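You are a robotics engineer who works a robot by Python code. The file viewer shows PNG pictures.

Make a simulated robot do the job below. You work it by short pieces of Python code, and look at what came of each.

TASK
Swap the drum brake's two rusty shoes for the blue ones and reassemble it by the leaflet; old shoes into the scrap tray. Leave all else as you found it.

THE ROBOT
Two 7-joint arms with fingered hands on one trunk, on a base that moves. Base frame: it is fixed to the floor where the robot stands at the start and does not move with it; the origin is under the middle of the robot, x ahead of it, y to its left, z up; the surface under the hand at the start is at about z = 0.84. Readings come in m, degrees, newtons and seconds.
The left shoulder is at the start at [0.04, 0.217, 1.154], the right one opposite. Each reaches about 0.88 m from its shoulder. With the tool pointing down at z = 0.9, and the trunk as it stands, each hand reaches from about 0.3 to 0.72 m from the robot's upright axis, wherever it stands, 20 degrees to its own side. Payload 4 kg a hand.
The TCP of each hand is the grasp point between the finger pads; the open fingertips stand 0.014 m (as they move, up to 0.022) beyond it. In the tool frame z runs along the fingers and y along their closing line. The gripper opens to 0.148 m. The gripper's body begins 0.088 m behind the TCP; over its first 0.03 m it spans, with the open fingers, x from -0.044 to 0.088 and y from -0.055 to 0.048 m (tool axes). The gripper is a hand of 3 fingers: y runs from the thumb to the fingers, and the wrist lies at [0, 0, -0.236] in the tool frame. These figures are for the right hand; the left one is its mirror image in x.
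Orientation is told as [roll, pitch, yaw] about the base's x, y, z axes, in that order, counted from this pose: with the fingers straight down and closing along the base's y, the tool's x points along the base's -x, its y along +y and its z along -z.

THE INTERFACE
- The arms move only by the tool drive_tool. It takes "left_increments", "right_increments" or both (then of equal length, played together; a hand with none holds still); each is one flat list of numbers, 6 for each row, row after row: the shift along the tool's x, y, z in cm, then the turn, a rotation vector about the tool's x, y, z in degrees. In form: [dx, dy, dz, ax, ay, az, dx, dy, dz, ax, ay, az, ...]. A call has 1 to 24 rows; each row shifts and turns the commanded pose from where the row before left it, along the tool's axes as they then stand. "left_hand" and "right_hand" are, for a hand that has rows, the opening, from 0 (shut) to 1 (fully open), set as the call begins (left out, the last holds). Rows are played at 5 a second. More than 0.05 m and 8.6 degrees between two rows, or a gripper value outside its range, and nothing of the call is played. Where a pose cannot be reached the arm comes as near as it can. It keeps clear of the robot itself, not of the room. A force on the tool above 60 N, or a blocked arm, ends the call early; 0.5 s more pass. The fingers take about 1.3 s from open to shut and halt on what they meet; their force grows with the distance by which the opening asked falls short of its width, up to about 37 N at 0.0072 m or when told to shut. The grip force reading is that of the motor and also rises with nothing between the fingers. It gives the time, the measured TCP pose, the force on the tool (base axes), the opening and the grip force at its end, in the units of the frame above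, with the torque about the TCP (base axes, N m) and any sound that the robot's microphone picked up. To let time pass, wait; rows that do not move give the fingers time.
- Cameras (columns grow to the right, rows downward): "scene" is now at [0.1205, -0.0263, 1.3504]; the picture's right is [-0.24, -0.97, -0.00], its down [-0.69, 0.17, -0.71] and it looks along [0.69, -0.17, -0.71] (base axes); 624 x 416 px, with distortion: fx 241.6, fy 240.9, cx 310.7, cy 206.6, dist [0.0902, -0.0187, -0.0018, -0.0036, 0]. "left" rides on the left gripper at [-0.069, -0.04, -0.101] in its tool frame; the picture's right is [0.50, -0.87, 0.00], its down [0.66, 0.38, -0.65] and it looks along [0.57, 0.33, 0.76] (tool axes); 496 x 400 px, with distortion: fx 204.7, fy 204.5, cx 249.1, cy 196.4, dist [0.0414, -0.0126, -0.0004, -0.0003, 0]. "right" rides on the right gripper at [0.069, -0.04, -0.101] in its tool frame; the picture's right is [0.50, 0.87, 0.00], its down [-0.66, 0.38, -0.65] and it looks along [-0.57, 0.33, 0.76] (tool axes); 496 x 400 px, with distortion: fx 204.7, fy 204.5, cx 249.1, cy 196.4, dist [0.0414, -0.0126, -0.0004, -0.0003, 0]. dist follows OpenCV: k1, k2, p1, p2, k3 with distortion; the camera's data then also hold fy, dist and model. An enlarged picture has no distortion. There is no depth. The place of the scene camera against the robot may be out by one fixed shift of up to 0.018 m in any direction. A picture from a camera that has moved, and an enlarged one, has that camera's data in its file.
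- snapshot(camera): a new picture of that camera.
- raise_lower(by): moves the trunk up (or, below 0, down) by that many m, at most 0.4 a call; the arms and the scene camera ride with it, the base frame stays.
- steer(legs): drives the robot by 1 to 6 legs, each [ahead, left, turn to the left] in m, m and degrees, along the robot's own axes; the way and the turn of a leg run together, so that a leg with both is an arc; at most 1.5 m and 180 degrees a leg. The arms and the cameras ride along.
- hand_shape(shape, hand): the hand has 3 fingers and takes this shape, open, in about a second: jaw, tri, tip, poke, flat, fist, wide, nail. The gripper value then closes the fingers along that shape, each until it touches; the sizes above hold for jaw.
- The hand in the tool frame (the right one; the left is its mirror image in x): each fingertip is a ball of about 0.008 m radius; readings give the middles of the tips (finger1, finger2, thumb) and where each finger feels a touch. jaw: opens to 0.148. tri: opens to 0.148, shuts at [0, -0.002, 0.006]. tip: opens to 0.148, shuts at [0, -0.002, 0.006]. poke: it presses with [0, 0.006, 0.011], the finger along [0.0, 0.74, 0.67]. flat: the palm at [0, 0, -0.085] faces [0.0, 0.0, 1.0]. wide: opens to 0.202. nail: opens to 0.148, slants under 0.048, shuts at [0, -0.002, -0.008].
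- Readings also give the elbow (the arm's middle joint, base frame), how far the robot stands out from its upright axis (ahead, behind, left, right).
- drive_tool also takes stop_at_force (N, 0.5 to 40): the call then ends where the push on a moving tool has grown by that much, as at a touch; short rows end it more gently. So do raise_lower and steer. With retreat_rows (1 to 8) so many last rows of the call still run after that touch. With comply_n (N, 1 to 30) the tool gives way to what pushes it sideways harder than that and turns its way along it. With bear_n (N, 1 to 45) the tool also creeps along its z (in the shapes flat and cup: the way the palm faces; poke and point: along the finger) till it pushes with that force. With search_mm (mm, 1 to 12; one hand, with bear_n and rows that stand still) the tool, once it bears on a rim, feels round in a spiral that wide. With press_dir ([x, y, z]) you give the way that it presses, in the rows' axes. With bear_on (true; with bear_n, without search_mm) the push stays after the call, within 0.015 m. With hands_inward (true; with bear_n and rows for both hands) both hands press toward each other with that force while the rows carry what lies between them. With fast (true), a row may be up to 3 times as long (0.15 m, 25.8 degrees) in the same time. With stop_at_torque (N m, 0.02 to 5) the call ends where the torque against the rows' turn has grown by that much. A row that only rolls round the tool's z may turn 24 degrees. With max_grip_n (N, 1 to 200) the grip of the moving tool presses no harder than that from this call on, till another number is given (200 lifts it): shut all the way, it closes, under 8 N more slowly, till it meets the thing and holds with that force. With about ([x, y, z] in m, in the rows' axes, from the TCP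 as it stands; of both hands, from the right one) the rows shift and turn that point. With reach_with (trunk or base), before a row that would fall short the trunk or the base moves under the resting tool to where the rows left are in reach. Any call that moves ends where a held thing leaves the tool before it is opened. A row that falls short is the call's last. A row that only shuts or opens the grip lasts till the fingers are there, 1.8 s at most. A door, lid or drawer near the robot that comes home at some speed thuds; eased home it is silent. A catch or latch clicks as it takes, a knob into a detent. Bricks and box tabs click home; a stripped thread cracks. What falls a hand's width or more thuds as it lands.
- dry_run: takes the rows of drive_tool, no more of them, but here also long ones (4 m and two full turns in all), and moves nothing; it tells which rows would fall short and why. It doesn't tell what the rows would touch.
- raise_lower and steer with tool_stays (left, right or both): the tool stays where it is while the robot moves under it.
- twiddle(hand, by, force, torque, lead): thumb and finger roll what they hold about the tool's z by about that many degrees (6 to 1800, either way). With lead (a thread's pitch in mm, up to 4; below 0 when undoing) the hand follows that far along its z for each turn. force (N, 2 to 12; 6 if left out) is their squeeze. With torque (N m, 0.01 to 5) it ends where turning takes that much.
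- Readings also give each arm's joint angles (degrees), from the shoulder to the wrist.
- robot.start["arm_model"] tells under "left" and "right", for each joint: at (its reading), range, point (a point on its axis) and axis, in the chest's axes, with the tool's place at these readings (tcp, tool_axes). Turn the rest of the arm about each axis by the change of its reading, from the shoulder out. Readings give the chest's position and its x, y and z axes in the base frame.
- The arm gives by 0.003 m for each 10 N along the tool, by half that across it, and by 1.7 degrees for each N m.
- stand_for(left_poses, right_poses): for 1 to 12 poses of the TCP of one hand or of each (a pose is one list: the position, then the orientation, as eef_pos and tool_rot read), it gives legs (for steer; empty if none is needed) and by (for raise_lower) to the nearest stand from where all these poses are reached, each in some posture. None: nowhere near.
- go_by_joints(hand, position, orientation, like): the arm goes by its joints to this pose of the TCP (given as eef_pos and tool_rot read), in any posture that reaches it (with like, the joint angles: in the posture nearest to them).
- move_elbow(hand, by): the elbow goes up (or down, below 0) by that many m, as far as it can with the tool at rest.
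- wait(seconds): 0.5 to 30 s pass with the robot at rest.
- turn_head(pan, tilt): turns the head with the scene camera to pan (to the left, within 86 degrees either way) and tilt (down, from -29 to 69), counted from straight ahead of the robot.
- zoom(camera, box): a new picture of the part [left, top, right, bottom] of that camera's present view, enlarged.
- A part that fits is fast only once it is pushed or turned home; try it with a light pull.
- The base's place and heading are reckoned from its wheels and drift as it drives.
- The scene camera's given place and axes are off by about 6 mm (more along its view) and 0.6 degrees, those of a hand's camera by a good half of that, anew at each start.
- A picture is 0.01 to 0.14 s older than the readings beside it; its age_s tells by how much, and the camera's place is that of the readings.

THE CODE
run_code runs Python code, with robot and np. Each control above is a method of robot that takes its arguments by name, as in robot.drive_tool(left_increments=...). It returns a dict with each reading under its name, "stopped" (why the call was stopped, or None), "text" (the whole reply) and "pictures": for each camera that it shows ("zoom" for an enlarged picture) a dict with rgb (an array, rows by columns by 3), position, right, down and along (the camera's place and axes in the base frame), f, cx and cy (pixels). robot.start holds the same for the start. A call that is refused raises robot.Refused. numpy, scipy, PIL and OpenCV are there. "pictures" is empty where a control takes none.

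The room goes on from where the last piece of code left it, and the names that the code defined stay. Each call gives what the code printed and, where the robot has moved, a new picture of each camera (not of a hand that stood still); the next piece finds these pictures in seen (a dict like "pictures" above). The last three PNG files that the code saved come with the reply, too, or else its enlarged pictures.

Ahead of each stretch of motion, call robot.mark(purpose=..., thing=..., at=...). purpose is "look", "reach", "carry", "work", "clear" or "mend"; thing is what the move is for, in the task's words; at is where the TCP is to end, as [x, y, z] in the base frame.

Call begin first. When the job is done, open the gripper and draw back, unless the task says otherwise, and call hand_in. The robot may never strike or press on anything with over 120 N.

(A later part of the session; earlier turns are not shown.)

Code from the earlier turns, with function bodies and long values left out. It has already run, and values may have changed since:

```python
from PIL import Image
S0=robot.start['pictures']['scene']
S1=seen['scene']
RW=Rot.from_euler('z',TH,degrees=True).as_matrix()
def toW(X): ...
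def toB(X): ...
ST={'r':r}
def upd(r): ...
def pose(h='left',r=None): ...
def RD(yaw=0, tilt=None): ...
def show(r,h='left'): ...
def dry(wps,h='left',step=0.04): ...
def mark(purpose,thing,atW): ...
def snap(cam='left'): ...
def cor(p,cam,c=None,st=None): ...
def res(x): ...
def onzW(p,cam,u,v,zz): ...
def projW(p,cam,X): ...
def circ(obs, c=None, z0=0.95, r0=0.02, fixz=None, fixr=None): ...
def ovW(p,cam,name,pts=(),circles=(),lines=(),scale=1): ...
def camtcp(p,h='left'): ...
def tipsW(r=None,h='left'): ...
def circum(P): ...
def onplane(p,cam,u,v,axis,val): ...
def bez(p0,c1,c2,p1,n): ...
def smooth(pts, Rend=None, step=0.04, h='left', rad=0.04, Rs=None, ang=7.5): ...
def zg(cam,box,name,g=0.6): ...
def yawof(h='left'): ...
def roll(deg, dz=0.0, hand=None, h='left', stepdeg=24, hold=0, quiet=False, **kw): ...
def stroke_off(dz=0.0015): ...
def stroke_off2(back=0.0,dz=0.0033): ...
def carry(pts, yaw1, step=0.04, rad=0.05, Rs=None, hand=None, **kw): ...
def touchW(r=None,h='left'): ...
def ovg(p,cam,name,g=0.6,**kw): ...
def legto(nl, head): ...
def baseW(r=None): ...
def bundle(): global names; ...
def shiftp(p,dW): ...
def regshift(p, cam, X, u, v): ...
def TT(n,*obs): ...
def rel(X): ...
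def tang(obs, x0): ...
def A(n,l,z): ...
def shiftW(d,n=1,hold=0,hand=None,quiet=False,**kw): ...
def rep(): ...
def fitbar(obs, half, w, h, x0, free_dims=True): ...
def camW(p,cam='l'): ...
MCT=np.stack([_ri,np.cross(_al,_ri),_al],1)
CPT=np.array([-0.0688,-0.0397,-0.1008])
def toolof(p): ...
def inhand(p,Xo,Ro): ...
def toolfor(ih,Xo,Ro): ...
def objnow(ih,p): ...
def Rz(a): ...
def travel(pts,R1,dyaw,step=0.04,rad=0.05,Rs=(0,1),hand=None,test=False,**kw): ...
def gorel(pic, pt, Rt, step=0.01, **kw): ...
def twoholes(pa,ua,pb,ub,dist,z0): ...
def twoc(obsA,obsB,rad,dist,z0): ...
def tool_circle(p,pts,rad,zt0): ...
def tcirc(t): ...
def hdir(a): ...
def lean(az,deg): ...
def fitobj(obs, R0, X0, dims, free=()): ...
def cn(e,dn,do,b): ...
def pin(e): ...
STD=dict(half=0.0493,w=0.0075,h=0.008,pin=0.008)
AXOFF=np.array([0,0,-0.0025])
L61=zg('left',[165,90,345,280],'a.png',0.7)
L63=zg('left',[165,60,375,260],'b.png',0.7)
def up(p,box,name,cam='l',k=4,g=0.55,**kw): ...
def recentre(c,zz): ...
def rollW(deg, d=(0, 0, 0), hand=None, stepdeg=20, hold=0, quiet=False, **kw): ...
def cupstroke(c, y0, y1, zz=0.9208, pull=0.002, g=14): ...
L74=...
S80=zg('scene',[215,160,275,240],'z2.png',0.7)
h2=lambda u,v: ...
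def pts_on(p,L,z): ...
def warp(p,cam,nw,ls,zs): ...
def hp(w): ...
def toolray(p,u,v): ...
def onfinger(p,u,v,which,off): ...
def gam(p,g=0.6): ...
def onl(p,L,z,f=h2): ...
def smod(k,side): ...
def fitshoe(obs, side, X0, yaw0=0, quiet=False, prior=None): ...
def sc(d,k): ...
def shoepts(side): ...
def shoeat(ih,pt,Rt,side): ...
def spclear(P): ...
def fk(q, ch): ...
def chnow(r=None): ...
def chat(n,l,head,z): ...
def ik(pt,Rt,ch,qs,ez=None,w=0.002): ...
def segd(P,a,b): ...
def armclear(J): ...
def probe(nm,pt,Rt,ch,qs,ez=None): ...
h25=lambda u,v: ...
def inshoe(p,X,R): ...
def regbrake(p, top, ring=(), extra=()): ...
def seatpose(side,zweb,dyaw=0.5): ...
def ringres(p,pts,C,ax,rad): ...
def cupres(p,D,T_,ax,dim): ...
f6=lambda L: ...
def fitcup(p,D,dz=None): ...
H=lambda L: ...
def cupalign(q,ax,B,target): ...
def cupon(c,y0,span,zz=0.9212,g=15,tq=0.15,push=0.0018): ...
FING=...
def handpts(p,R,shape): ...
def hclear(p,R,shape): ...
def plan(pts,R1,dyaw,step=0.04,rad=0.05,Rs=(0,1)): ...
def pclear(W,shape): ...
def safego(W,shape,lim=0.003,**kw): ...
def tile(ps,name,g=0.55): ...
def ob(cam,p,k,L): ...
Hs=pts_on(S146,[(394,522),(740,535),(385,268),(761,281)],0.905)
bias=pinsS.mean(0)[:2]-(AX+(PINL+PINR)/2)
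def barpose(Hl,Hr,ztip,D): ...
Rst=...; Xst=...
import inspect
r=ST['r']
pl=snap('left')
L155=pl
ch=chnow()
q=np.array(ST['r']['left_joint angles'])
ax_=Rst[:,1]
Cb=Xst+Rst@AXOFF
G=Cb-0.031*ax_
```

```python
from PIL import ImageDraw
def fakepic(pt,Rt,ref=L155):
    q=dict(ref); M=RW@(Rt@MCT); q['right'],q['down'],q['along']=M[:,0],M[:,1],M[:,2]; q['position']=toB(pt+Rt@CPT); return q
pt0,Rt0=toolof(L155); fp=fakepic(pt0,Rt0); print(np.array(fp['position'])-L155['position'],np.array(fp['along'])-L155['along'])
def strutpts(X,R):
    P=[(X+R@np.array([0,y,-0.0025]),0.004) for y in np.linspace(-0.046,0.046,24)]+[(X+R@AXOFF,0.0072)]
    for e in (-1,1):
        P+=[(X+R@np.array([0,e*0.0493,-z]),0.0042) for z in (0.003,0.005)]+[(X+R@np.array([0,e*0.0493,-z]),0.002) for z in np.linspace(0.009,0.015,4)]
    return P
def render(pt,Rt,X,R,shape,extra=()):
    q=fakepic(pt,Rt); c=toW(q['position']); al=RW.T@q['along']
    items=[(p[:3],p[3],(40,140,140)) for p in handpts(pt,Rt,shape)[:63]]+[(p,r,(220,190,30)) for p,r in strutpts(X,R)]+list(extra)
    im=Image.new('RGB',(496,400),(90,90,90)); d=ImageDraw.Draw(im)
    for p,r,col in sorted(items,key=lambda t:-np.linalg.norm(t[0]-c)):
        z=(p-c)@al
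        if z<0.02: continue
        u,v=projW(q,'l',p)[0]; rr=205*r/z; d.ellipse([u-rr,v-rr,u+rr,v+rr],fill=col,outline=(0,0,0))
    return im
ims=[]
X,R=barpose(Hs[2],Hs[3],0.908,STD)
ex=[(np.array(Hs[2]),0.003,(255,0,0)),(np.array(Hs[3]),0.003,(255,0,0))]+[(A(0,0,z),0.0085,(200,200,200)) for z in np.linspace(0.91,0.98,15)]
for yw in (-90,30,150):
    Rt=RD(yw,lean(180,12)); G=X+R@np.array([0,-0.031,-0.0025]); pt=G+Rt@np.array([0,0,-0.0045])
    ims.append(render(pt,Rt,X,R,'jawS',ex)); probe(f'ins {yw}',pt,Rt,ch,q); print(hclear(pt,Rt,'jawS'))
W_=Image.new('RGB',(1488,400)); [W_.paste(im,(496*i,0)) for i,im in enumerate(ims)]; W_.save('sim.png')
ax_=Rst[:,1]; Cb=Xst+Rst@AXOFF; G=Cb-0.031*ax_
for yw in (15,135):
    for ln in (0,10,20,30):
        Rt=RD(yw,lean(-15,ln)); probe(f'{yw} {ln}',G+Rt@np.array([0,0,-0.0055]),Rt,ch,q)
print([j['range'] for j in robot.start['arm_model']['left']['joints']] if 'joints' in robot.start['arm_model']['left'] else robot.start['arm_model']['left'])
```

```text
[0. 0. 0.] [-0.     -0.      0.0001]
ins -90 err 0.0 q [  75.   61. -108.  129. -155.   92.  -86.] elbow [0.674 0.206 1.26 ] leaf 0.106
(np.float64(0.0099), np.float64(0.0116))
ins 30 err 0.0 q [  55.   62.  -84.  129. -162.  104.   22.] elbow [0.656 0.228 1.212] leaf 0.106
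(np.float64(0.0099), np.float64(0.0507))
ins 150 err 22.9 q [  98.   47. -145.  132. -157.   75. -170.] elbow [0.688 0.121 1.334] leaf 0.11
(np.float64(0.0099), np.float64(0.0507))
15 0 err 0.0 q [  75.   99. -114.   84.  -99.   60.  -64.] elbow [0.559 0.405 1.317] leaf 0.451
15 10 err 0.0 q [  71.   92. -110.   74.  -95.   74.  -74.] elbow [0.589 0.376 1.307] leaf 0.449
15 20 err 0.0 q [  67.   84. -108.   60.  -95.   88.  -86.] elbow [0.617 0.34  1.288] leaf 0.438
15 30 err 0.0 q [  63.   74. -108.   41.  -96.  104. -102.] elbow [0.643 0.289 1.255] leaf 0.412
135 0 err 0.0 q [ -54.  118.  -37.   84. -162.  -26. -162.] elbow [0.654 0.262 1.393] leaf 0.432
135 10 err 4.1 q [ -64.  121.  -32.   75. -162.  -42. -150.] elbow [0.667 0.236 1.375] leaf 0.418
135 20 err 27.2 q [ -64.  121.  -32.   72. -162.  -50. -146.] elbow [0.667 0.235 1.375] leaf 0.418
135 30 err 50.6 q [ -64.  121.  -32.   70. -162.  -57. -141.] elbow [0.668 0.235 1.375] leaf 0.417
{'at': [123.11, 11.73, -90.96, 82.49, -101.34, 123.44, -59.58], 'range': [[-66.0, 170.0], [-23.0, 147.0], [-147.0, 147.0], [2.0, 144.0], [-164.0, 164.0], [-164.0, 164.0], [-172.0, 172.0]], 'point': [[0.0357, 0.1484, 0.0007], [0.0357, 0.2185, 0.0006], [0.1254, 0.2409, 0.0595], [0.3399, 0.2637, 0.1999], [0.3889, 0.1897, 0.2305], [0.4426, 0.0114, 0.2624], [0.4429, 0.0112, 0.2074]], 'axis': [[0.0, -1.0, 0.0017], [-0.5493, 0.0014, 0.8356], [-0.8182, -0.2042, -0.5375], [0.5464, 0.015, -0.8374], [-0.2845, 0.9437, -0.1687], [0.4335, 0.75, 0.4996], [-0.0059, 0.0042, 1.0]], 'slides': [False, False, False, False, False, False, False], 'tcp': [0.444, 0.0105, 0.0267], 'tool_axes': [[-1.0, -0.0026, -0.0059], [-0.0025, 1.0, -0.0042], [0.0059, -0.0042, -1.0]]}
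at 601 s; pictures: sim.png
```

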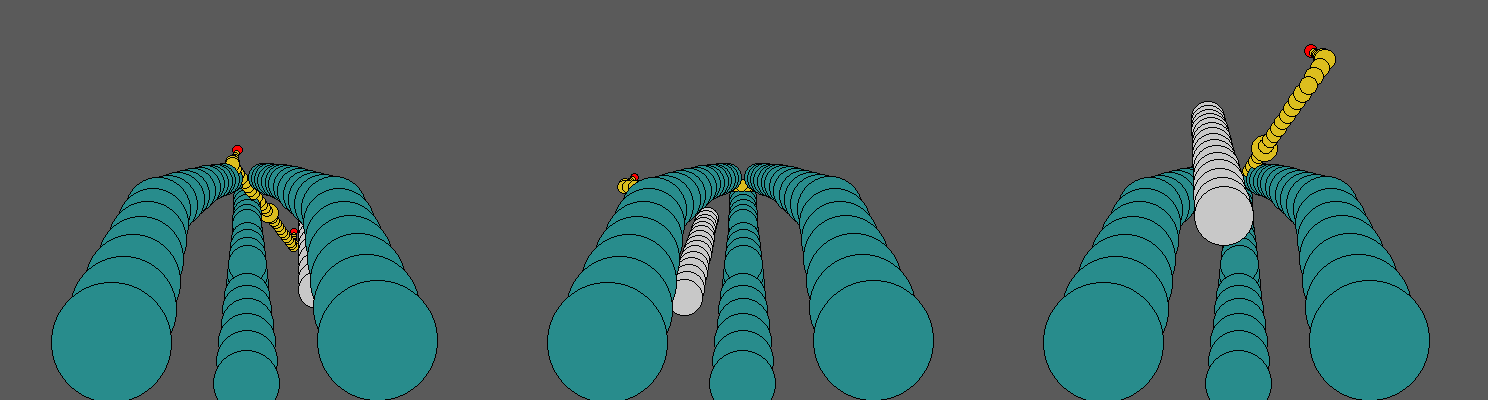

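```python
names=[k for k,v in globals().items() if isinstance(v,dict) and 'rgb' in v and k[0]=='L' and 'position' in v]
out=[]
for k in names:
    p=globals()[k]; c=toW(p['position']); d=np.linalg.norm(c-Xst)
    if d<0.26: out.append((k,round(d,3),c.round(3).tolist(),p['rgb'].shape[:2]))
for o in out: print(o)
print({k:v for k,v in ST['r'].items() if k not in('pictures','text') and not k.startswith('left_') and not k.startswith('right_')})
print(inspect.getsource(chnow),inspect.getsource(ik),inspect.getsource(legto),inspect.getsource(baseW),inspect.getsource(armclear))
```

```text
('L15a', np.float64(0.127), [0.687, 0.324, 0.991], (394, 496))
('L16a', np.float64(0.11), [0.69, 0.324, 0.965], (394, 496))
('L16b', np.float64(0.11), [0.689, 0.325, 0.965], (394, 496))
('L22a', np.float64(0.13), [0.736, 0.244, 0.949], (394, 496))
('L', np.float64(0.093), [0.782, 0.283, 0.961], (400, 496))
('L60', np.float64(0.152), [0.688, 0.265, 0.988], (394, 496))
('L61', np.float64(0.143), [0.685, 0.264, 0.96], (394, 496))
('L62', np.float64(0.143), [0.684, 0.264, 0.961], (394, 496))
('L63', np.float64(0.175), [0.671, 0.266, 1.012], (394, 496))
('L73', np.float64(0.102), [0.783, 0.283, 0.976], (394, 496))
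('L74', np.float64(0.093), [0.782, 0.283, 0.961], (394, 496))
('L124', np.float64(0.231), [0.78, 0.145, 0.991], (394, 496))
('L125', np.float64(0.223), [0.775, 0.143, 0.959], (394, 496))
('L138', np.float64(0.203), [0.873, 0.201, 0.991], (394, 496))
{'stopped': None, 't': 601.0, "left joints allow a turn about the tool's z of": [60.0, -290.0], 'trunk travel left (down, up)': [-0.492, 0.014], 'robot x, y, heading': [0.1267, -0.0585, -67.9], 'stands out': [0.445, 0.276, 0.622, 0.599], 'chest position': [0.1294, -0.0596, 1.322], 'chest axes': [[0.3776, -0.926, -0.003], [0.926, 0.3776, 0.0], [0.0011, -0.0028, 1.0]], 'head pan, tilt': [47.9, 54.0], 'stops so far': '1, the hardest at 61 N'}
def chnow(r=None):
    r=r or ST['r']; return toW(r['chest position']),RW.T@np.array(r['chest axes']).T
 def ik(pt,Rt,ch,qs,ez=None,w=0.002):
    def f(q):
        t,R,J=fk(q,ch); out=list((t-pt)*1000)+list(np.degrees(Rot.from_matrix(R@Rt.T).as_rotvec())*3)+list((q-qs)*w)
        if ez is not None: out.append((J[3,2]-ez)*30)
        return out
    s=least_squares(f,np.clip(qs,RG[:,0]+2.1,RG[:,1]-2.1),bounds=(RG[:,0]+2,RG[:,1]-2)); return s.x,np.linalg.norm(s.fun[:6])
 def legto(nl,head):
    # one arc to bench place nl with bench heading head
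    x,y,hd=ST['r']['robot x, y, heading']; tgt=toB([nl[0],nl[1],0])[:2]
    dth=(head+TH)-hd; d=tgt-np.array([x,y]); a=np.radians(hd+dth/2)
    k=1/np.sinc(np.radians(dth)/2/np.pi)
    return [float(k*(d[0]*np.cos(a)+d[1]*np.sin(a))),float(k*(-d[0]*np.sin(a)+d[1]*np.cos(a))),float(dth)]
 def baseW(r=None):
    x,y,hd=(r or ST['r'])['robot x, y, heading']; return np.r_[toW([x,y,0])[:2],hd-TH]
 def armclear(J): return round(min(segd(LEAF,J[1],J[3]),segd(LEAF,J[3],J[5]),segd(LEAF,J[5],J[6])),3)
at 601 s; pictures: none, as the robot has not moved
```

```python
for nm,p in (('a',L61),('b',L63),('c',L74)):
    Image.fromarray(gam(p)).resize((1240,int(p['rgb'].shape[0]*2.5)),Image.LANCZOS).save(nm+'.png')
c0,C0=chnow()
for dl,dn,dz in [(0,0,0),(0,0,-0.1),(0,0,-0.17),(0.08,0,0),(0.12,0,0),(0.16,0,0)]:
    ch=(c0+[dn,dl,dz],C0); print('---',dl,dn,dz)
    for yw,ln in ((-105,0),(-105,10),(-112,0)):
        Rt=RD(yw,lean(-15,ln)); probe(f'{yw} {ln}',G+Rt@np.array([0,0,-0.0055]),Rt,ch,q)
    for ln in (15,25):
        Rt=RD(-90,lean(180,ln)); pt=A(0.034,-0.032,0.915)+Rt@np.array([0,0,-0.0055]); probe(f'ins {ln}',pt,Rt,ch,q)
```

```text
--- 0 0 0
-105 0 err 13.7 q [   8.  100.  -62.   89.  -90.   42. -170.] elbow [0.585 0.377 1.362] leaf 0.451
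-105 10 err 29.6 q [ -20.  100.  -36.   87.  -90.   50. -170.] elbow [0.606 0.354 1.359] leaf 0.449
-112 0 err 19.7 q [  -6.  102.  -53.   92.  -90.   36. -170.] elbow [0.594 0.365 1.374] leaf 0.451
ins 15 err 0.0 q [  73.   59. -109.  130. -161.   95.  -83.] elbow [0.675 0.196 1.253] leaf 0.105
ins 25 err 10.3 q [  96.   42. -145.  132. -162.   85.  -53.] elbow [0.686 0.087 1.327] leaf 0.103
--- 0 0 -0.1
-105 0 err 20.7 q [  16.  112.  -63.   99.  -90.   50. -170.] elbow [0.555 0.384 1.335] leaf 0.41
-105 10 err 36.6 q [   3.  111.  -51.   96.  -90.   58. -170.] elbow [0.578 0.363 1.333] leaf 0.41
-112 0 err 27.9 q [   8.  114.  -60.  102.  -90.   42. -170.] elbow [0.562 0.37  1.35 ] leaf 0.41
ins 15 err 0.0 q [  90.   63. -108.  138. -149.  104.  -89.] elbow [0.679 0.209 1.212] leaf 0.105
ins 25 err 5.6 q [  93.   56. -117.  142. -162.  112.  -81.] elbow [0.686 0.171 1.219] leaf 0.107
--- 0 0 -0.17
-105 0 err 29.6 q [  19.  120.  -59.  104.  -90.   56. -170.] elbow [0.529 0.385 1.308] leaf 0.384
-105 10 err 45.6 q [   9.  119.  -51.  101.  -90.   63. -170.] elbow [0.552 0.364 1.307] leaf 0.384
-112 0 err 37.7 q [  13.  122.  -59.  107.  -90.   48. -170.] elbow [0.533 0.37  1.324] leaf 0.384
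ins 15 err 0.0 q [ 102.   64. -106.  140. -139.  111.  -94.] elbow [0.676 0.216 1.183] leaf 0.105
ins 25 err 13.9 q [  83.   59.  -85.  142. -162.  137. -107.] elbow [0.682 0.187 1.128] leaf 0.097
--- 0.08 0 0
-105 0 err 0.0 q [  71.   93. -108.   92. -107.   63. -169.] elbow [0.583 0.462 1.311] leaf 0.489
-105 10 err 16.0 q [ 108.   88. -145.   87. -106.   72. -170.] elbow [0.606 0.436 1.308] leaf 0.474
-112 0 err 3.1 q [ -28.  101.  -24.   93.  -90.   44. -170.] elbow [0.614 0.423 1.362] leaf 0.485
ins 15 err 0.0 q [  77.   46. -109.  120. -154.   95.  -81.] elbow [0.681 0.193 1.252] leaf 0.105
ins 25 err 0.0 q [  87.   37. -128.  124. -162.   95.  -63.] elbow [0.68  0.135 1.287] leaf 0.114
--- 0.12 0 0
-105 0 err 0.0 q [  72.   90. -107.   94. -111.   65. -163.] elbow [0.597 0.486 1.305] leaf 0.489
-105 10 err 6.5 q [ 106.   82. -145.   86.  -99.   70. -170.] elbow [0.626 0.45  1.316] leaf 0.485
-112 0 err 0.0 q [  72.   90. -107.   94. -111.   65. -170.] elbow [0.597 0.486 1.305] leaf 0.489
ins 15 err 0.0 q [  78.   40. -109.  114. -151.   94.  -81.] elbow [0.678 0.194 1.253] leaf 0.105
ins 25 err 0.0 q [  81.   35. -118.  117. -162.  101.  -72.] elbow [0.673 0.16  1.261] leaf 0.114
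--- 0.16 0 0
-105 0 err 0.0 q [  74.   86. -107.   96. -113.   67. -158.] elbow [0.613 0.507 1.299] leaf 0.489
-105 10 err 0.0 q [  88.   80. -123.   85. -101.   75. -170.] elbow [0.636 0.473 1.302] leaf 0.491
-112 0 err 0.0 q [  74.   86. -107.   96. -113.   67. -165.] elbow [0.613 0.507 1.299] leaf 0.489
ins 15 err 0.0 q [  80.   35. -109.  107. -147.   93.  -82.] elbow [0.671 0.197 1.255] leaf 0.105
ins 25 err 0.0 q [  80.   30. -114.  111. -160.  101.  -75.] elbow [0.664 0.172 1.253] leaf 0.114
at 601 s; pictures: a.png, b.png, c.png
```

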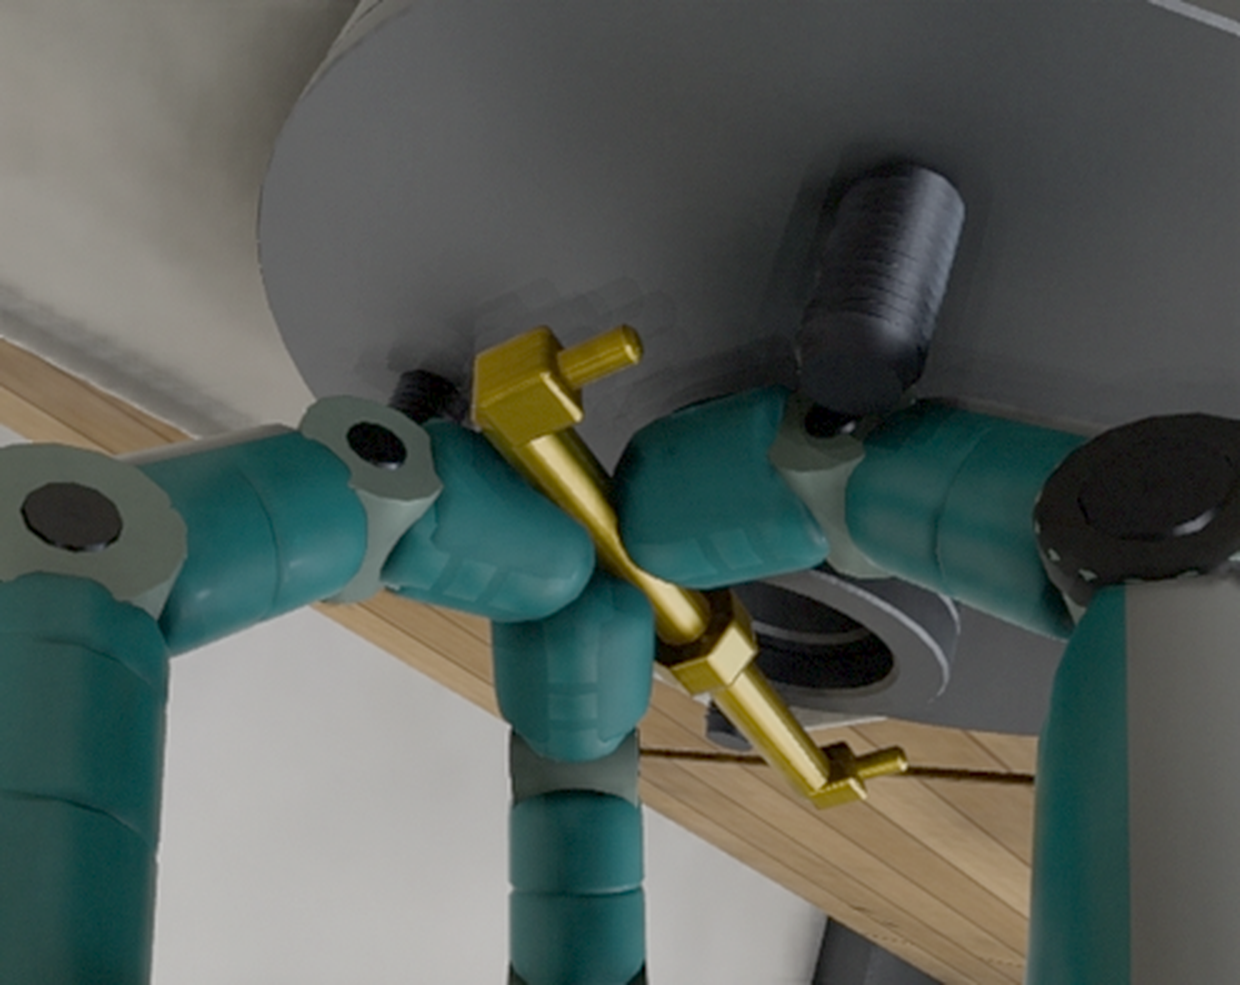

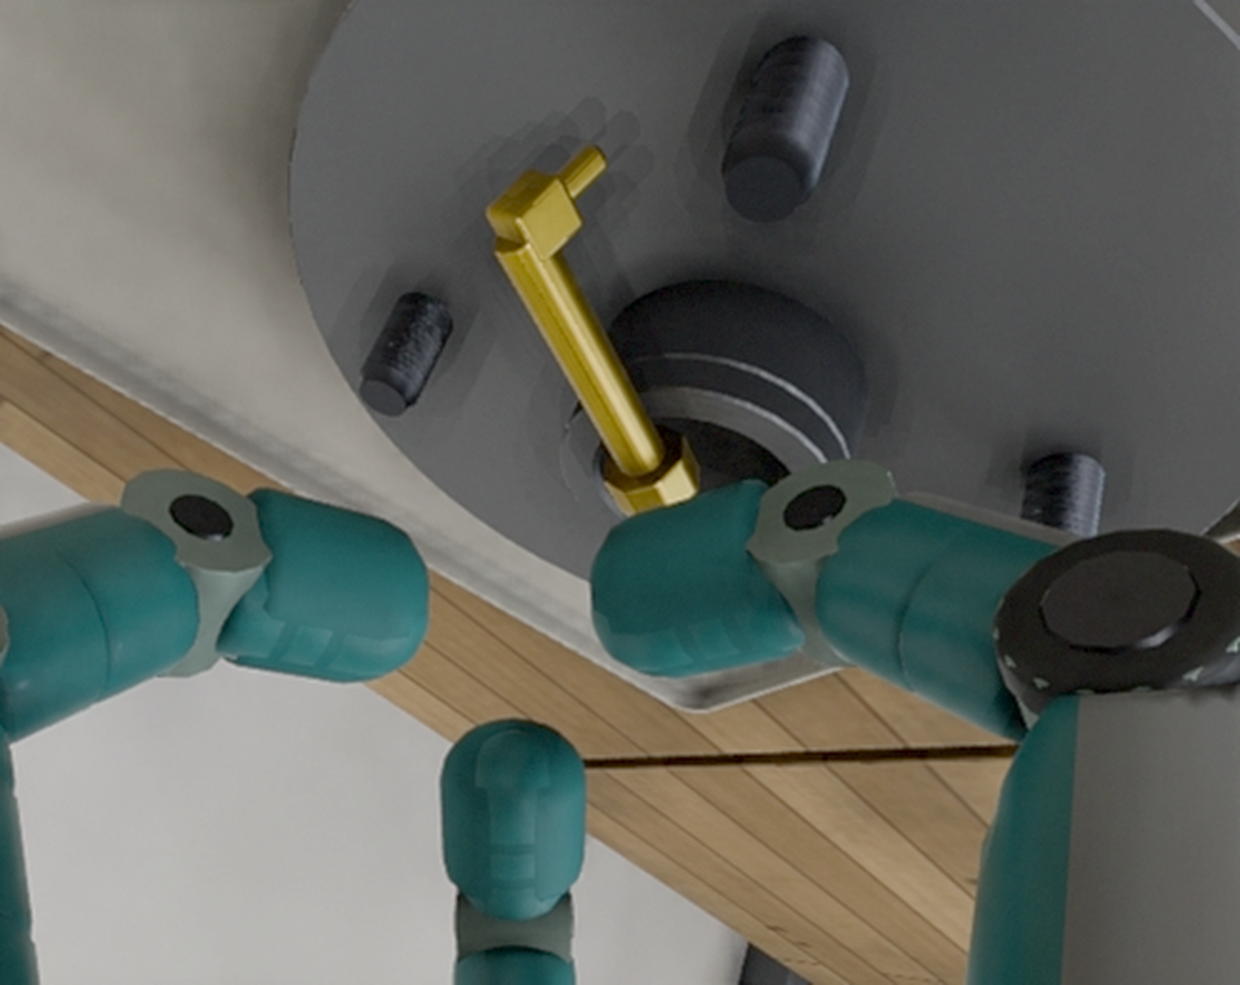

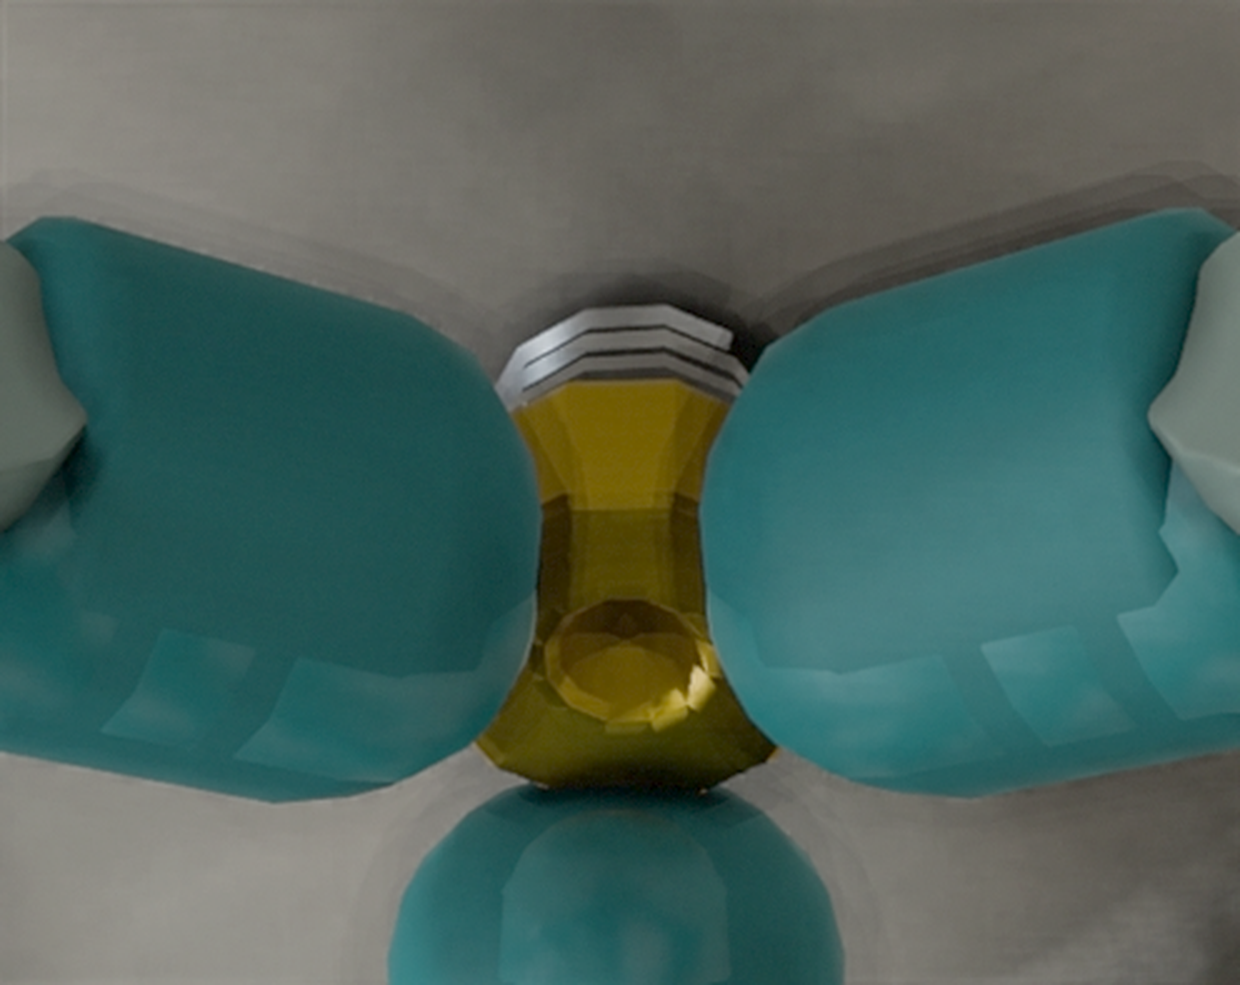

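```python
p=L63
def fc(L,z):
    P=onl(p,L,z,h25); c=circ(P); return c
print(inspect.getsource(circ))
print('base',fc([(610,330),(650,292),(720,281),(800,305),(860,375)],0.881))
print('drum',fc([(350,10),(300,100),(290,200),(315,310),(380,420),(470,510),(580,575),(1200,5)],0.881))
for z in (0.895,0.898,0.901): print('step',z,fc([(635,360),(680,353),(760,375),(830,430),(850,462),(578,405)],z))
for z in (0.903,0.905): print('top',z,fc([(650,390),(700,392),(770,425),(815,462),(563,440),(575,412),(570,490)],z))
print('studs',onl(p,[(762,187),(383,395)],0.905,h25),onl(p,[(762,187),(383,395)],0.900,h25))
print(toolof(L63))
for nm,X in (('Xst',Xst),('blk',Xst+Rst@np.array([0,-0.0493,0])),('pin',Xst+Rst@np.array(pin(-1)(STD))),('Cb',Cb)): print(nm,projW(p,'l',X)*2.5+0.75)
```

```text
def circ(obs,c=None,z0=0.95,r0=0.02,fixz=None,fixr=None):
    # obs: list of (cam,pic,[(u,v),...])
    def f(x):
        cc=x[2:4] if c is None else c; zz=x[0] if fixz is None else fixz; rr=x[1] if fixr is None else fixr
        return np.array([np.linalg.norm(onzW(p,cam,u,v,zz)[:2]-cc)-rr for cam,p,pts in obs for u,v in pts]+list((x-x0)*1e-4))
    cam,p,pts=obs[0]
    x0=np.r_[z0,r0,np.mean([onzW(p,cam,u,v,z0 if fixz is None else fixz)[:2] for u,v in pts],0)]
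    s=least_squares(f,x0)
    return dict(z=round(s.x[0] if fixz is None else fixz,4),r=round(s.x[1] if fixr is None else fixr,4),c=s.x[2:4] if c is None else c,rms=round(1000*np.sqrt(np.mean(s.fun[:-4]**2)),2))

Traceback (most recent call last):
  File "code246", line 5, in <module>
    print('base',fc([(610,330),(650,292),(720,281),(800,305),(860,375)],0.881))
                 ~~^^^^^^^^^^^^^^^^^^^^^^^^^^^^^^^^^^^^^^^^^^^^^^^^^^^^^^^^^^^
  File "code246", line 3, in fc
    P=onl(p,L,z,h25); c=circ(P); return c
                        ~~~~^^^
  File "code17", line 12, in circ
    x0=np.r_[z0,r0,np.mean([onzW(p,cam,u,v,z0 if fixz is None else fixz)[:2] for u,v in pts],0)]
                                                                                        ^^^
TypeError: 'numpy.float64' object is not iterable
at 601 s; pictures: none, as the robot has not moved
```

```python
p=L63
def fc(L,z,p=None,f=h25): return circ([('l',p or L63,[f(*uv) for uv in L])],fixz=z)
print('base',fc([(610,330),(650,292),(720,281),(800,305),(860,375)],0.881))
print('drum',fc([(350,10),(300,100),(290,200),(315,310),(380,420),(470,510),(580,575),(1200,5)],0.881))
for z in (0.895,0.898,0.901): print('step',z,fc([(635,360),(680,353),(760,375),(830,430),(850,462),(578,405)],z))
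for z in (0.903,0.905): print('top',z,fc([(650,390),(700,392),(770,425),(815,462),(563,440),(575,412),(570,490)],z))
print('studs',onl(p,[(762,187),(383,395)],0.905,h25),onl(p,[(762,187),(383,395)],0.900,h25))
print(toolof(L63))
for nm,X in (('Xst',Xst),('blk',Xst+Rst@np.array([0,-0.0493,0])),('pin',Xst+Rst@np.array(pin(-1)(STD))),('Cb',Cb)): print(nm,projW(p,'l',X)*2.5+0.75)
```

```text
base {'z': 0.881, 'r': np.float64(0.024), 'c': array([0.7735, 0.365 ]), 'rms': np.float64(0.08)}
drum {'z': 0.881, 'r': np.float64(0.0862), 'c': array([0.7729, 0.3645]), 'rms': np.float64(0.39)}
step 0.895 {'z': 0.895, 'r': np.float64(0.0255), 'c': array([0.7765, 0.3684]), 'rms': np.float64(0.45)}
step 0.898 {'z': 0.898, 'r': np.float64(0.0248), 'c': array([0.7737, 0.3658]), 'rms': np.float64(0.44)}
step 0.901 {'z': 0.901, 'r': np.float64(0.0242), 'c': array([0.7709, 0.3631]), 'rms': np.float64(0.43)}
top 0.903 {'z': 0.903, 'r': np.float64(0.0243), 'c': array([0.7763, 0.3665]), 'rms': np.float64(0.38)}
top 0.905 {'z': 0.905, 'r': np.float64(0.0239), 'c': array([0.7743, 0.3647]), 'rms': np.float64(0.37)}
studs [[0.7313 0.3203 0.905 ]
 [0.8145 0.3232 0.905 ]] [[0.7344 0.3229 0.9   ]
 [0.8213 0.3259 0.9   ]]
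(array([0.7653, 0.3342, 0.9564]), array([[ 0.1289,  0.8517,  0.5079],
       [ 0.9769, -0.1969,  0.0824],
       [ 0.1702,  0.4856, -0.8575]]))
Xst [[657.3539 492.1964]]
blk [[527.7525 259.3492]]
pin [[608.1375 182.126 ]]
Cb [[667.3246 482.2386]]
at 601 s; pictures: none, as the robot has not moved
```

```python
for k in ['S0','S1','S2','S3','S5','S26','S27','S40','S60','S74','S80','SB1','SB2','SB3','S90','S93']:
    p=globals()[k]; print(k,toW(p['position']).round(3),(RW.T@p['along']).round(2),p['rgb'].shape)
for nm,p in (('a',S0),('b',S1),('c',S80)):
    Image.fromarray(gam(p,0.7)).resize((1248,832),Image.LANCZOS).save(nm+'.png')
```

```text
S0 [0.121 0.023 1.35 ] [ 0.7   0.11 -0.71] (416, 624, 3)
S1 [ 0.121 -0.022  1.355] [ 0.71 -0.22 -0.67] (416, 624, 3)
S2 [ 0.23 -0.06  1.5 ] [ 0.61 -0.05 -0.79] (416, 624, 3)
S3 [ 0.231 -0.06   1.499] [ 0.61 -0.05 -0.79] (416, 624, 3)
S5 [ 0.231 -0.06   1.499] [ 0.61 -0.05 -0.79] (416, 624, 3)
S26 [ 0.244 -0.006  1.502] [ 0.59  0.04 -0.81] (416, 624, 3)
S27 [ 0.244 -0.008  1.504] [ 0.59  0.04 -0.81] (416, 624, 3)
S40 [ 0.244 -0.009  1.498] [ 0.59  0.04 -0.81] (414, 624, 3)
S60 [ 0.243 -0.006  1.496] [ 0.59  0.04 -0.81] (414, 624, 3)
S74 [ 0.245 -0.007  1.496] [ 0.59  0.04 -0.81] (414, 624, 3)
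S80 [ 0.244 -0.008  1.494] [ 0.59  0.04 -0.81] (414, 624, 3)
SB1 [ 0.245 -0.007  1.498] [ 0.58  0.04 -0.81] (414, 624, 3)
SB2 [ 0.245 -0.007  1.498] [ 0.58  0.04 -0.81] (414, 624, 3)
SB3 [ 0.245 -0.007  1.498] [ 0.58  0.04 -0.81] (414, 624, 3)
S90 [ 0.245 -0.007  1.498] [ 0.58  0.04 -0.81] (416, 624, 3)
S93 [ 0.244 -0.008  1.496] [ 0.59  0.04 -0.81] (414, 624, 3)
at 601 s; pictures: a.png, b.png, c.png
```

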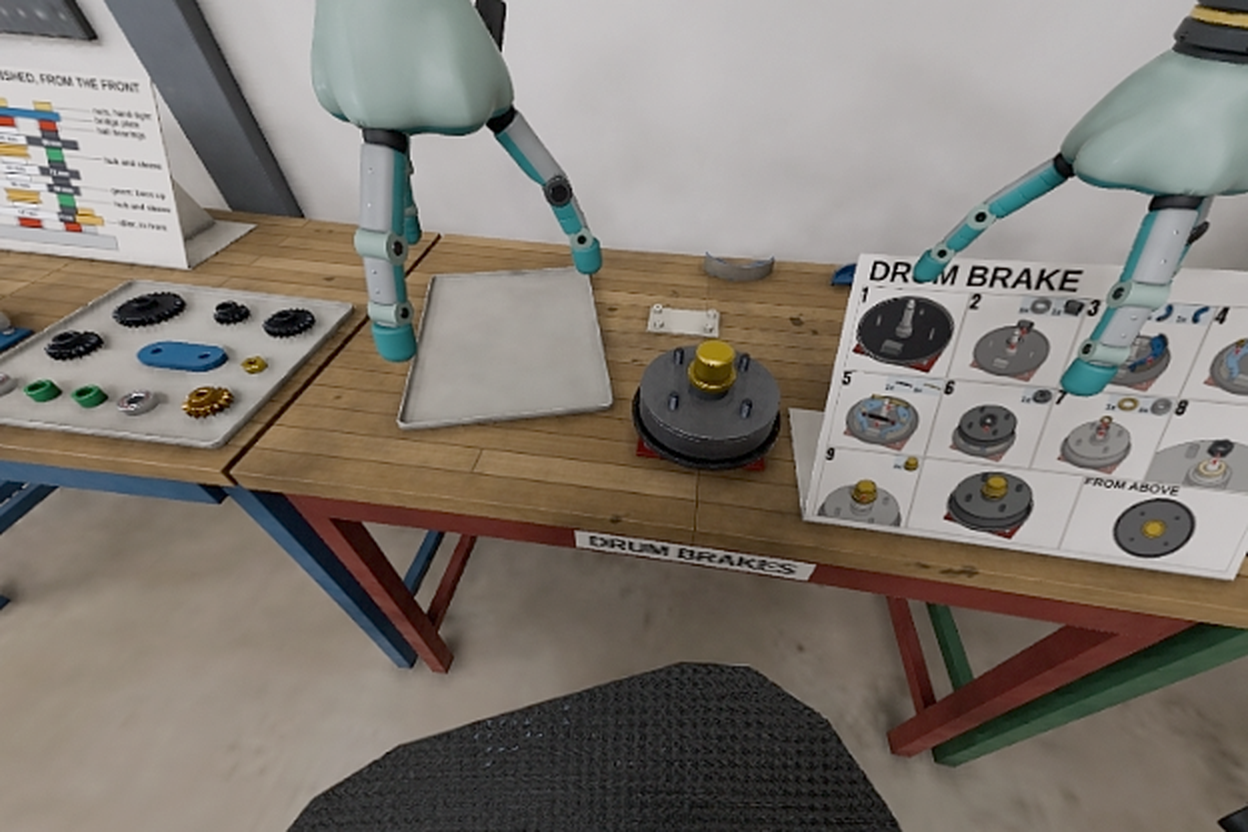

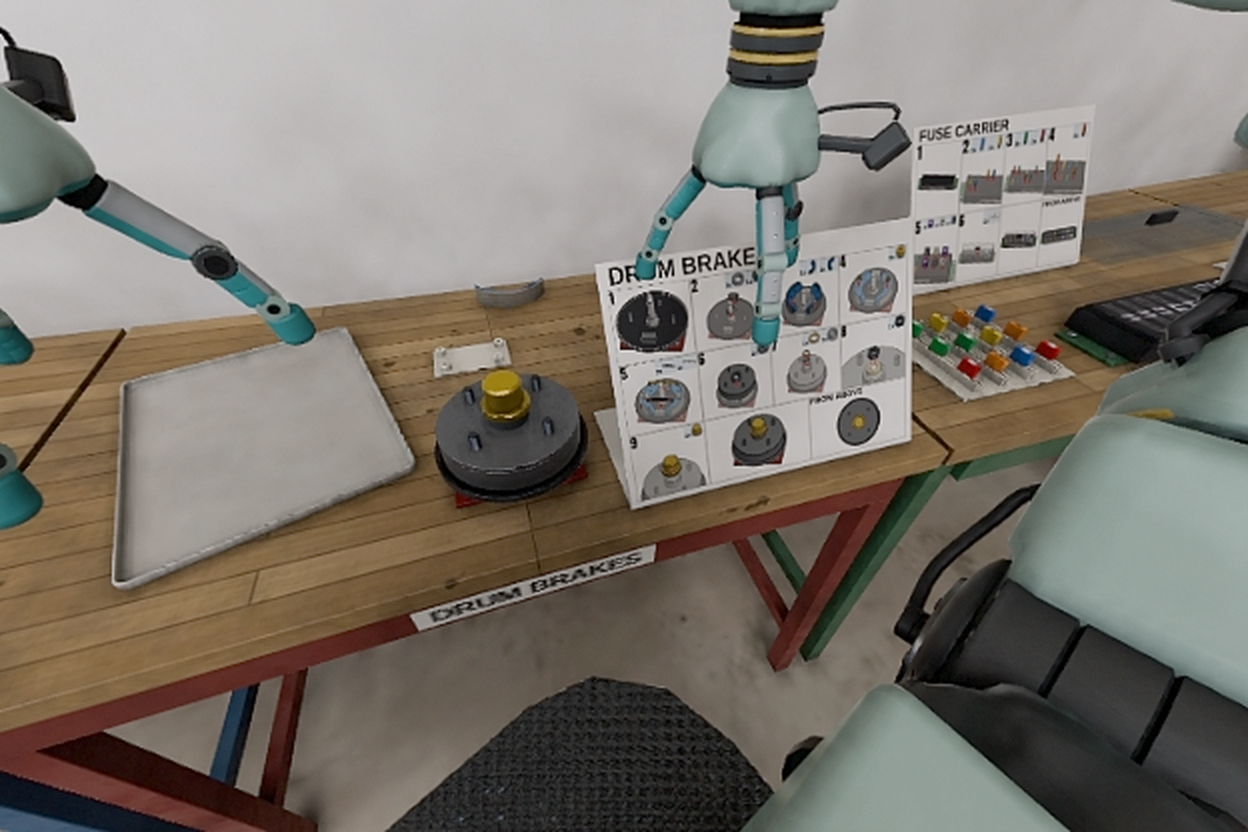

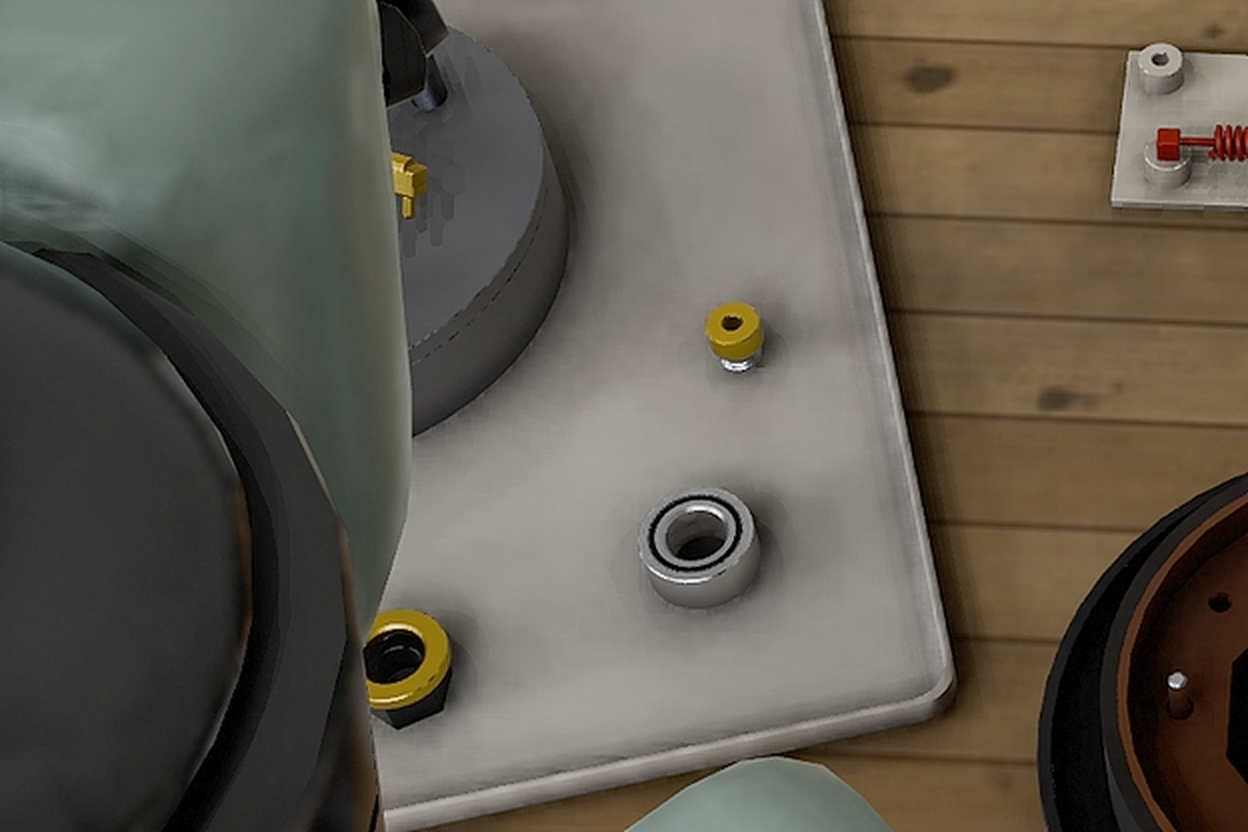

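```python
p,R=pose()
end=np.array([0.60,0.03,1.035])
W=plan([p+[0,0,0.045],p+[0.0,0,0.08],end],RD(-92,lean(0,6)),-2,step=0.03,rad=0.02,Rs=(0.3,1))
print(pclear(W,'jaw'))
mark('clear','spring',end)
r=safego(W,'jaw',0.001)
if r and not r['stopped']:
    leg=legto((0.139,0.135),-45); print(leg)
    mark('reach','strut',end+[0,0.14,0])
    r=upd(robot.steer(legs=[leg])); show(r); print(baseW())
```

```text
(array([0.0125, 0.0478]), array([2, 0]), 6)
clear (array([0.0125, 0.0478]), array([2, 0]), 6)
left t 603.5 W [0.5986 0.0298 1.0363] rpy [ -6.   -0.  -91.7] F [0.5 0.5 0.5] M [ 0.03 -0.01 -0.01] w 0.0263 g 0.0 stop None
    {"left joints allow a turn about the tool's z of": [60.0, -290.0], 'stops so far': '1, the hardest at 61 N'}
[-0.09904111192101392, 0.0983651999073051, 0.0]
left t 605.6 W [0.597  0.1665 1.0351] rpy [ -6.    0.1 -91.7] F [-0.8 -0.1  0.6] M [ 0.05  0.02 -0.05] w 0.0263 g 0.1 stop None
    {'stops so far': '1, the hardest at 61 N'}
[  0.1396   0.1333 -44.8   ]
at 606 s; pictures: scene, right, left
```

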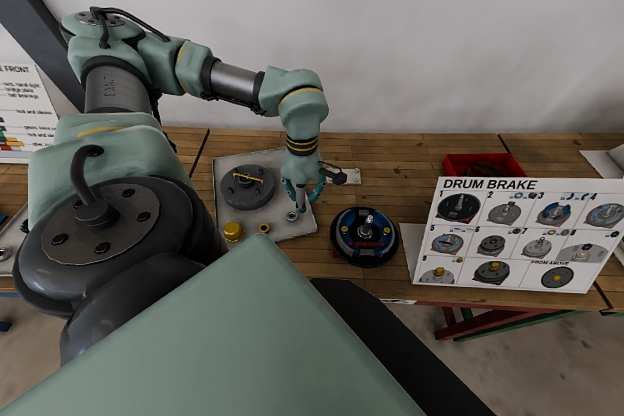

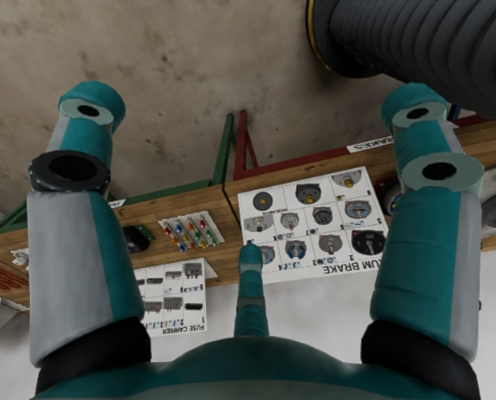

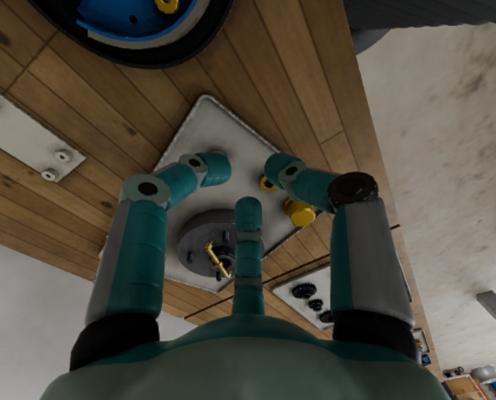

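```python
S156=seen['scene']
S156a=zg('scene',[212,150,308,214],'a.png',0.7)
S156b=zg('scene',[316,200,412,264],'b.png',0.7)
S156c=zg('scene',[215,195,311,259],'c.png',0.7)
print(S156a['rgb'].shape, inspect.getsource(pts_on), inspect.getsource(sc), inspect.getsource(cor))
```

```text
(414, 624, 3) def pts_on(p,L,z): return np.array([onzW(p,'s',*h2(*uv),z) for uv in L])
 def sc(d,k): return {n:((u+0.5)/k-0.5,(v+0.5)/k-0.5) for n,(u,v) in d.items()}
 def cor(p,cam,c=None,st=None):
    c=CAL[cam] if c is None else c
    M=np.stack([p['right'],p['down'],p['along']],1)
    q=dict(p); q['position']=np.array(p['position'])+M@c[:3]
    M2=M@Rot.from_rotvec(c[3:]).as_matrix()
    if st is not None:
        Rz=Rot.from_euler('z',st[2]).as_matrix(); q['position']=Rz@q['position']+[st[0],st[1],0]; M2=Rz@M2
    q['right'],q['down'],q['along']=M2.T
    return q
at 606 s; pictures: a.png, b.png, c.png
```

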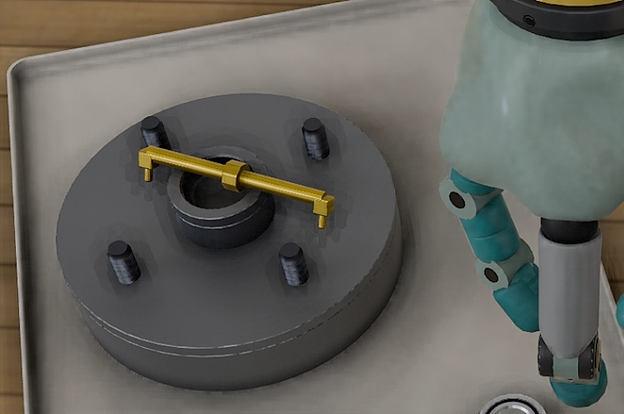

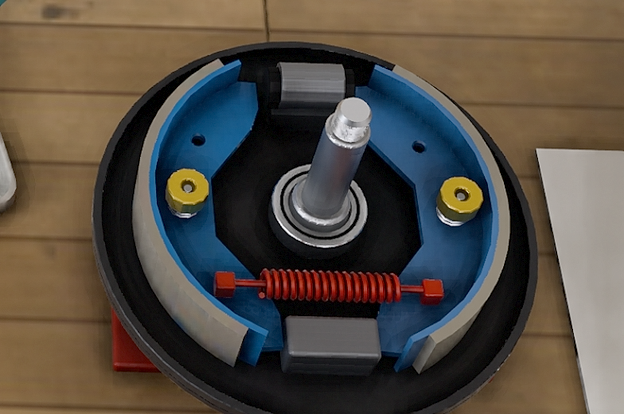

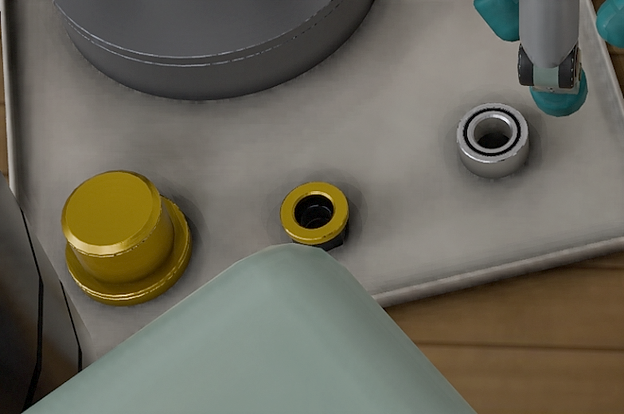

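```python
def S_(p,L,z): return np.array([onzW(p,'s',u,v,z) for u,v in L])-np.r_[bias,0]
print(bias)
print('top',rel(S_(S156b,[(354,110)],0.9865)))
print('holes',rel(S_(S156b,[(198.3,140),(418.5,147)],0.905)), rel(Hs[2]),rel(Hs[3]))
print('cups',rel(S_(S156b,[(187.5,186),(461,193)],0.923)))
print('ring',circ([('s',S156b,[(272,205),(368,210),(322,247),(290,238),(355,236),(290,172)])],fixz=0.9095))
print('hub',circ([('s',S156a,[(168,185),(267,185),(215,219),(185,212),(250,209),(220,146),(250,154)])],fixz=0.905))
print('studs',S_(S156a,[(151,123),(313,125),(119,248),(290,250)],0.905))
print('bar ends',S_(S156a,[(150,152),(326,198)],0.9095),'pins',S_(S156a,[(148.5,180),(322.5,227)],0.8978))
print('bearing',S_(S156c,[(493,131)],0.8575),'washer',S_(S156c,[(314,211)],0.8615),'cap',S_(S156c,[(111,211)],0.8785))
```

```text
[-0.0011  0.0009]
top [[-0.0004 -0.0004  0.9865]]
holes [[ 0.0335  0.0503  0.905 ]
 [ 0.0351 -0.0479  0.905 ]] [0.0338 0.0512 0.905 ] [ 0.0351 -0.0478  0.905 ]
cups [[-0.0012  0.0579  0.923 ]
 [ 0.0017 -0.0581  0.923 ]]
ring {'z': 0.9095, 'r': np.float64(0.0204), 'c': array([ 0.5868, -0.0035]), 'rms': np.float64(0.51)}
hub {'z': 0.905, 'r': np.float64(0.025), 'c': array([0.7713, 0.3714]), 'rms': np.float64(0.75)}
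studs [[0.812  0.4148 0.905 ]
 [0.8151 0.3292 0.905 ]
 [0.7269 0.4106 0.905 ]
 [0.7302 0.3257 0.905 ]]
bar ends [[0.7874 0.4083 0.9095]
 [0.7611 0.3123 0.9095]] pins [[0.7786 0.41   0.8978]
 [0.7518 0.3144 0.8978]]
bearing [[0.6659 0.2118 0.8575]] washer [[0.6136 0.2915 0.8615]] cap [[0.5987 0.3809 0.8785]]
at 606 s; pictures: none, as the robot has not moved
```

```python
ch=chnow(); q=np.array(ST['r']['left_joint angles']); print(q)
Cb=np.array([0.7742,0.3603,0.9095]); ub=hdir(74.7); G=Cb-0.033*ub
for yw,ln in ((-105,0),(-105,6),(-105,10),(-102,12),(-100,12),(-100,15)):
    Rt=RD(yw,lean(-15,ln)); pt=G+Rt@np.array([0,-0.003,-0.0055]); probe(f'{yw} {ln}',pt,Rt,ch,q)
    print('   ',dry([(pt+[0,0,0.03],Rt,1),(pt,Rt,1)])[:400])
```

```text
[  88.7   79.6 -100.2  133.8 -121.8   97.3 -112.5]
-105 0 err 0.0 q [  78.   89. -111.   97. -113.   67. -160.] elbow [0.601 0.499 1.303] leaf 0.486
    every row is in reach
left fingertips at the last pose, as now bent (base frame): [[0.828, -0.014, 0.909], [0.851, 0.016, 0.909], [0.815, 0.02, 0.909]]
-105 6 err 0.0 q [  77.   86. -109.   90. -108.   74. -168.] elbow [0.613 0.483 1.299] leaf 0.487
    every row is in reach
left fingertips at the last pose, as now bent (base frame): [[0.828, -0.014, 0.909], [0.851, 0.016, 0.908], [0.815, 0.02, 0.912]]
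-105 10 err 1.6 q [ 106.   81. -145.   87.  -98.   71. -170.] elbow [0.631 0.459 1.318] leaf 0.487
    every row is in reach
left fingertips at the last pose, as now bent (base frame): [[0.828, -0.014, 0.908], [0.85, 0.016, 0.908], [0.815, 0.019, 0.913]]
-102 12 err 1.0 q [ 105.   79. -145.   84.  -95.   72. -170.] elbow [0.636 0.45  1.319] leaf 0.488
    every row is in reach
left fingertips at the last pose, as now bent (base frame): [[0.829, -0.014, 0.908], [0.85, 0.017, 0.908], [0.814, 0.018, 0.914]]
-100 12 err 0.0 q [  79.   82. -112.   84. -104.   80. -170.] elbow [0.626 0.464 1.295] leaf 0.489
    every row is in reach
left fingertips at the last pose, as now bent (base frame): [[0.829, -0.014, 0.908], [0.85, 0.017, 0.908], [0.814, 0.018, 0.914]]
-100 15 err 3.8 q [ 104.   77. -145.   82.  -92.   74. -170.] elbow [0.643 0.439 1.32 ] leaf 0.486
    left hand would fall short: row 1 (row 1: joint 7 at its end (1 is at the shoulder); short by 0.01 m and 1.0 degrees; another posture of the arm reaches the last pose; with reach_with the robot looks for a place from which the rows are in reach)
left fingertips at the last pose, as now bent (base frame): [[0.829, -0.014, 0.907], [0.849, 0.017, 0.908], [0.814, 0.017, 0.915]]
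at 606 s; pictures: scene
```

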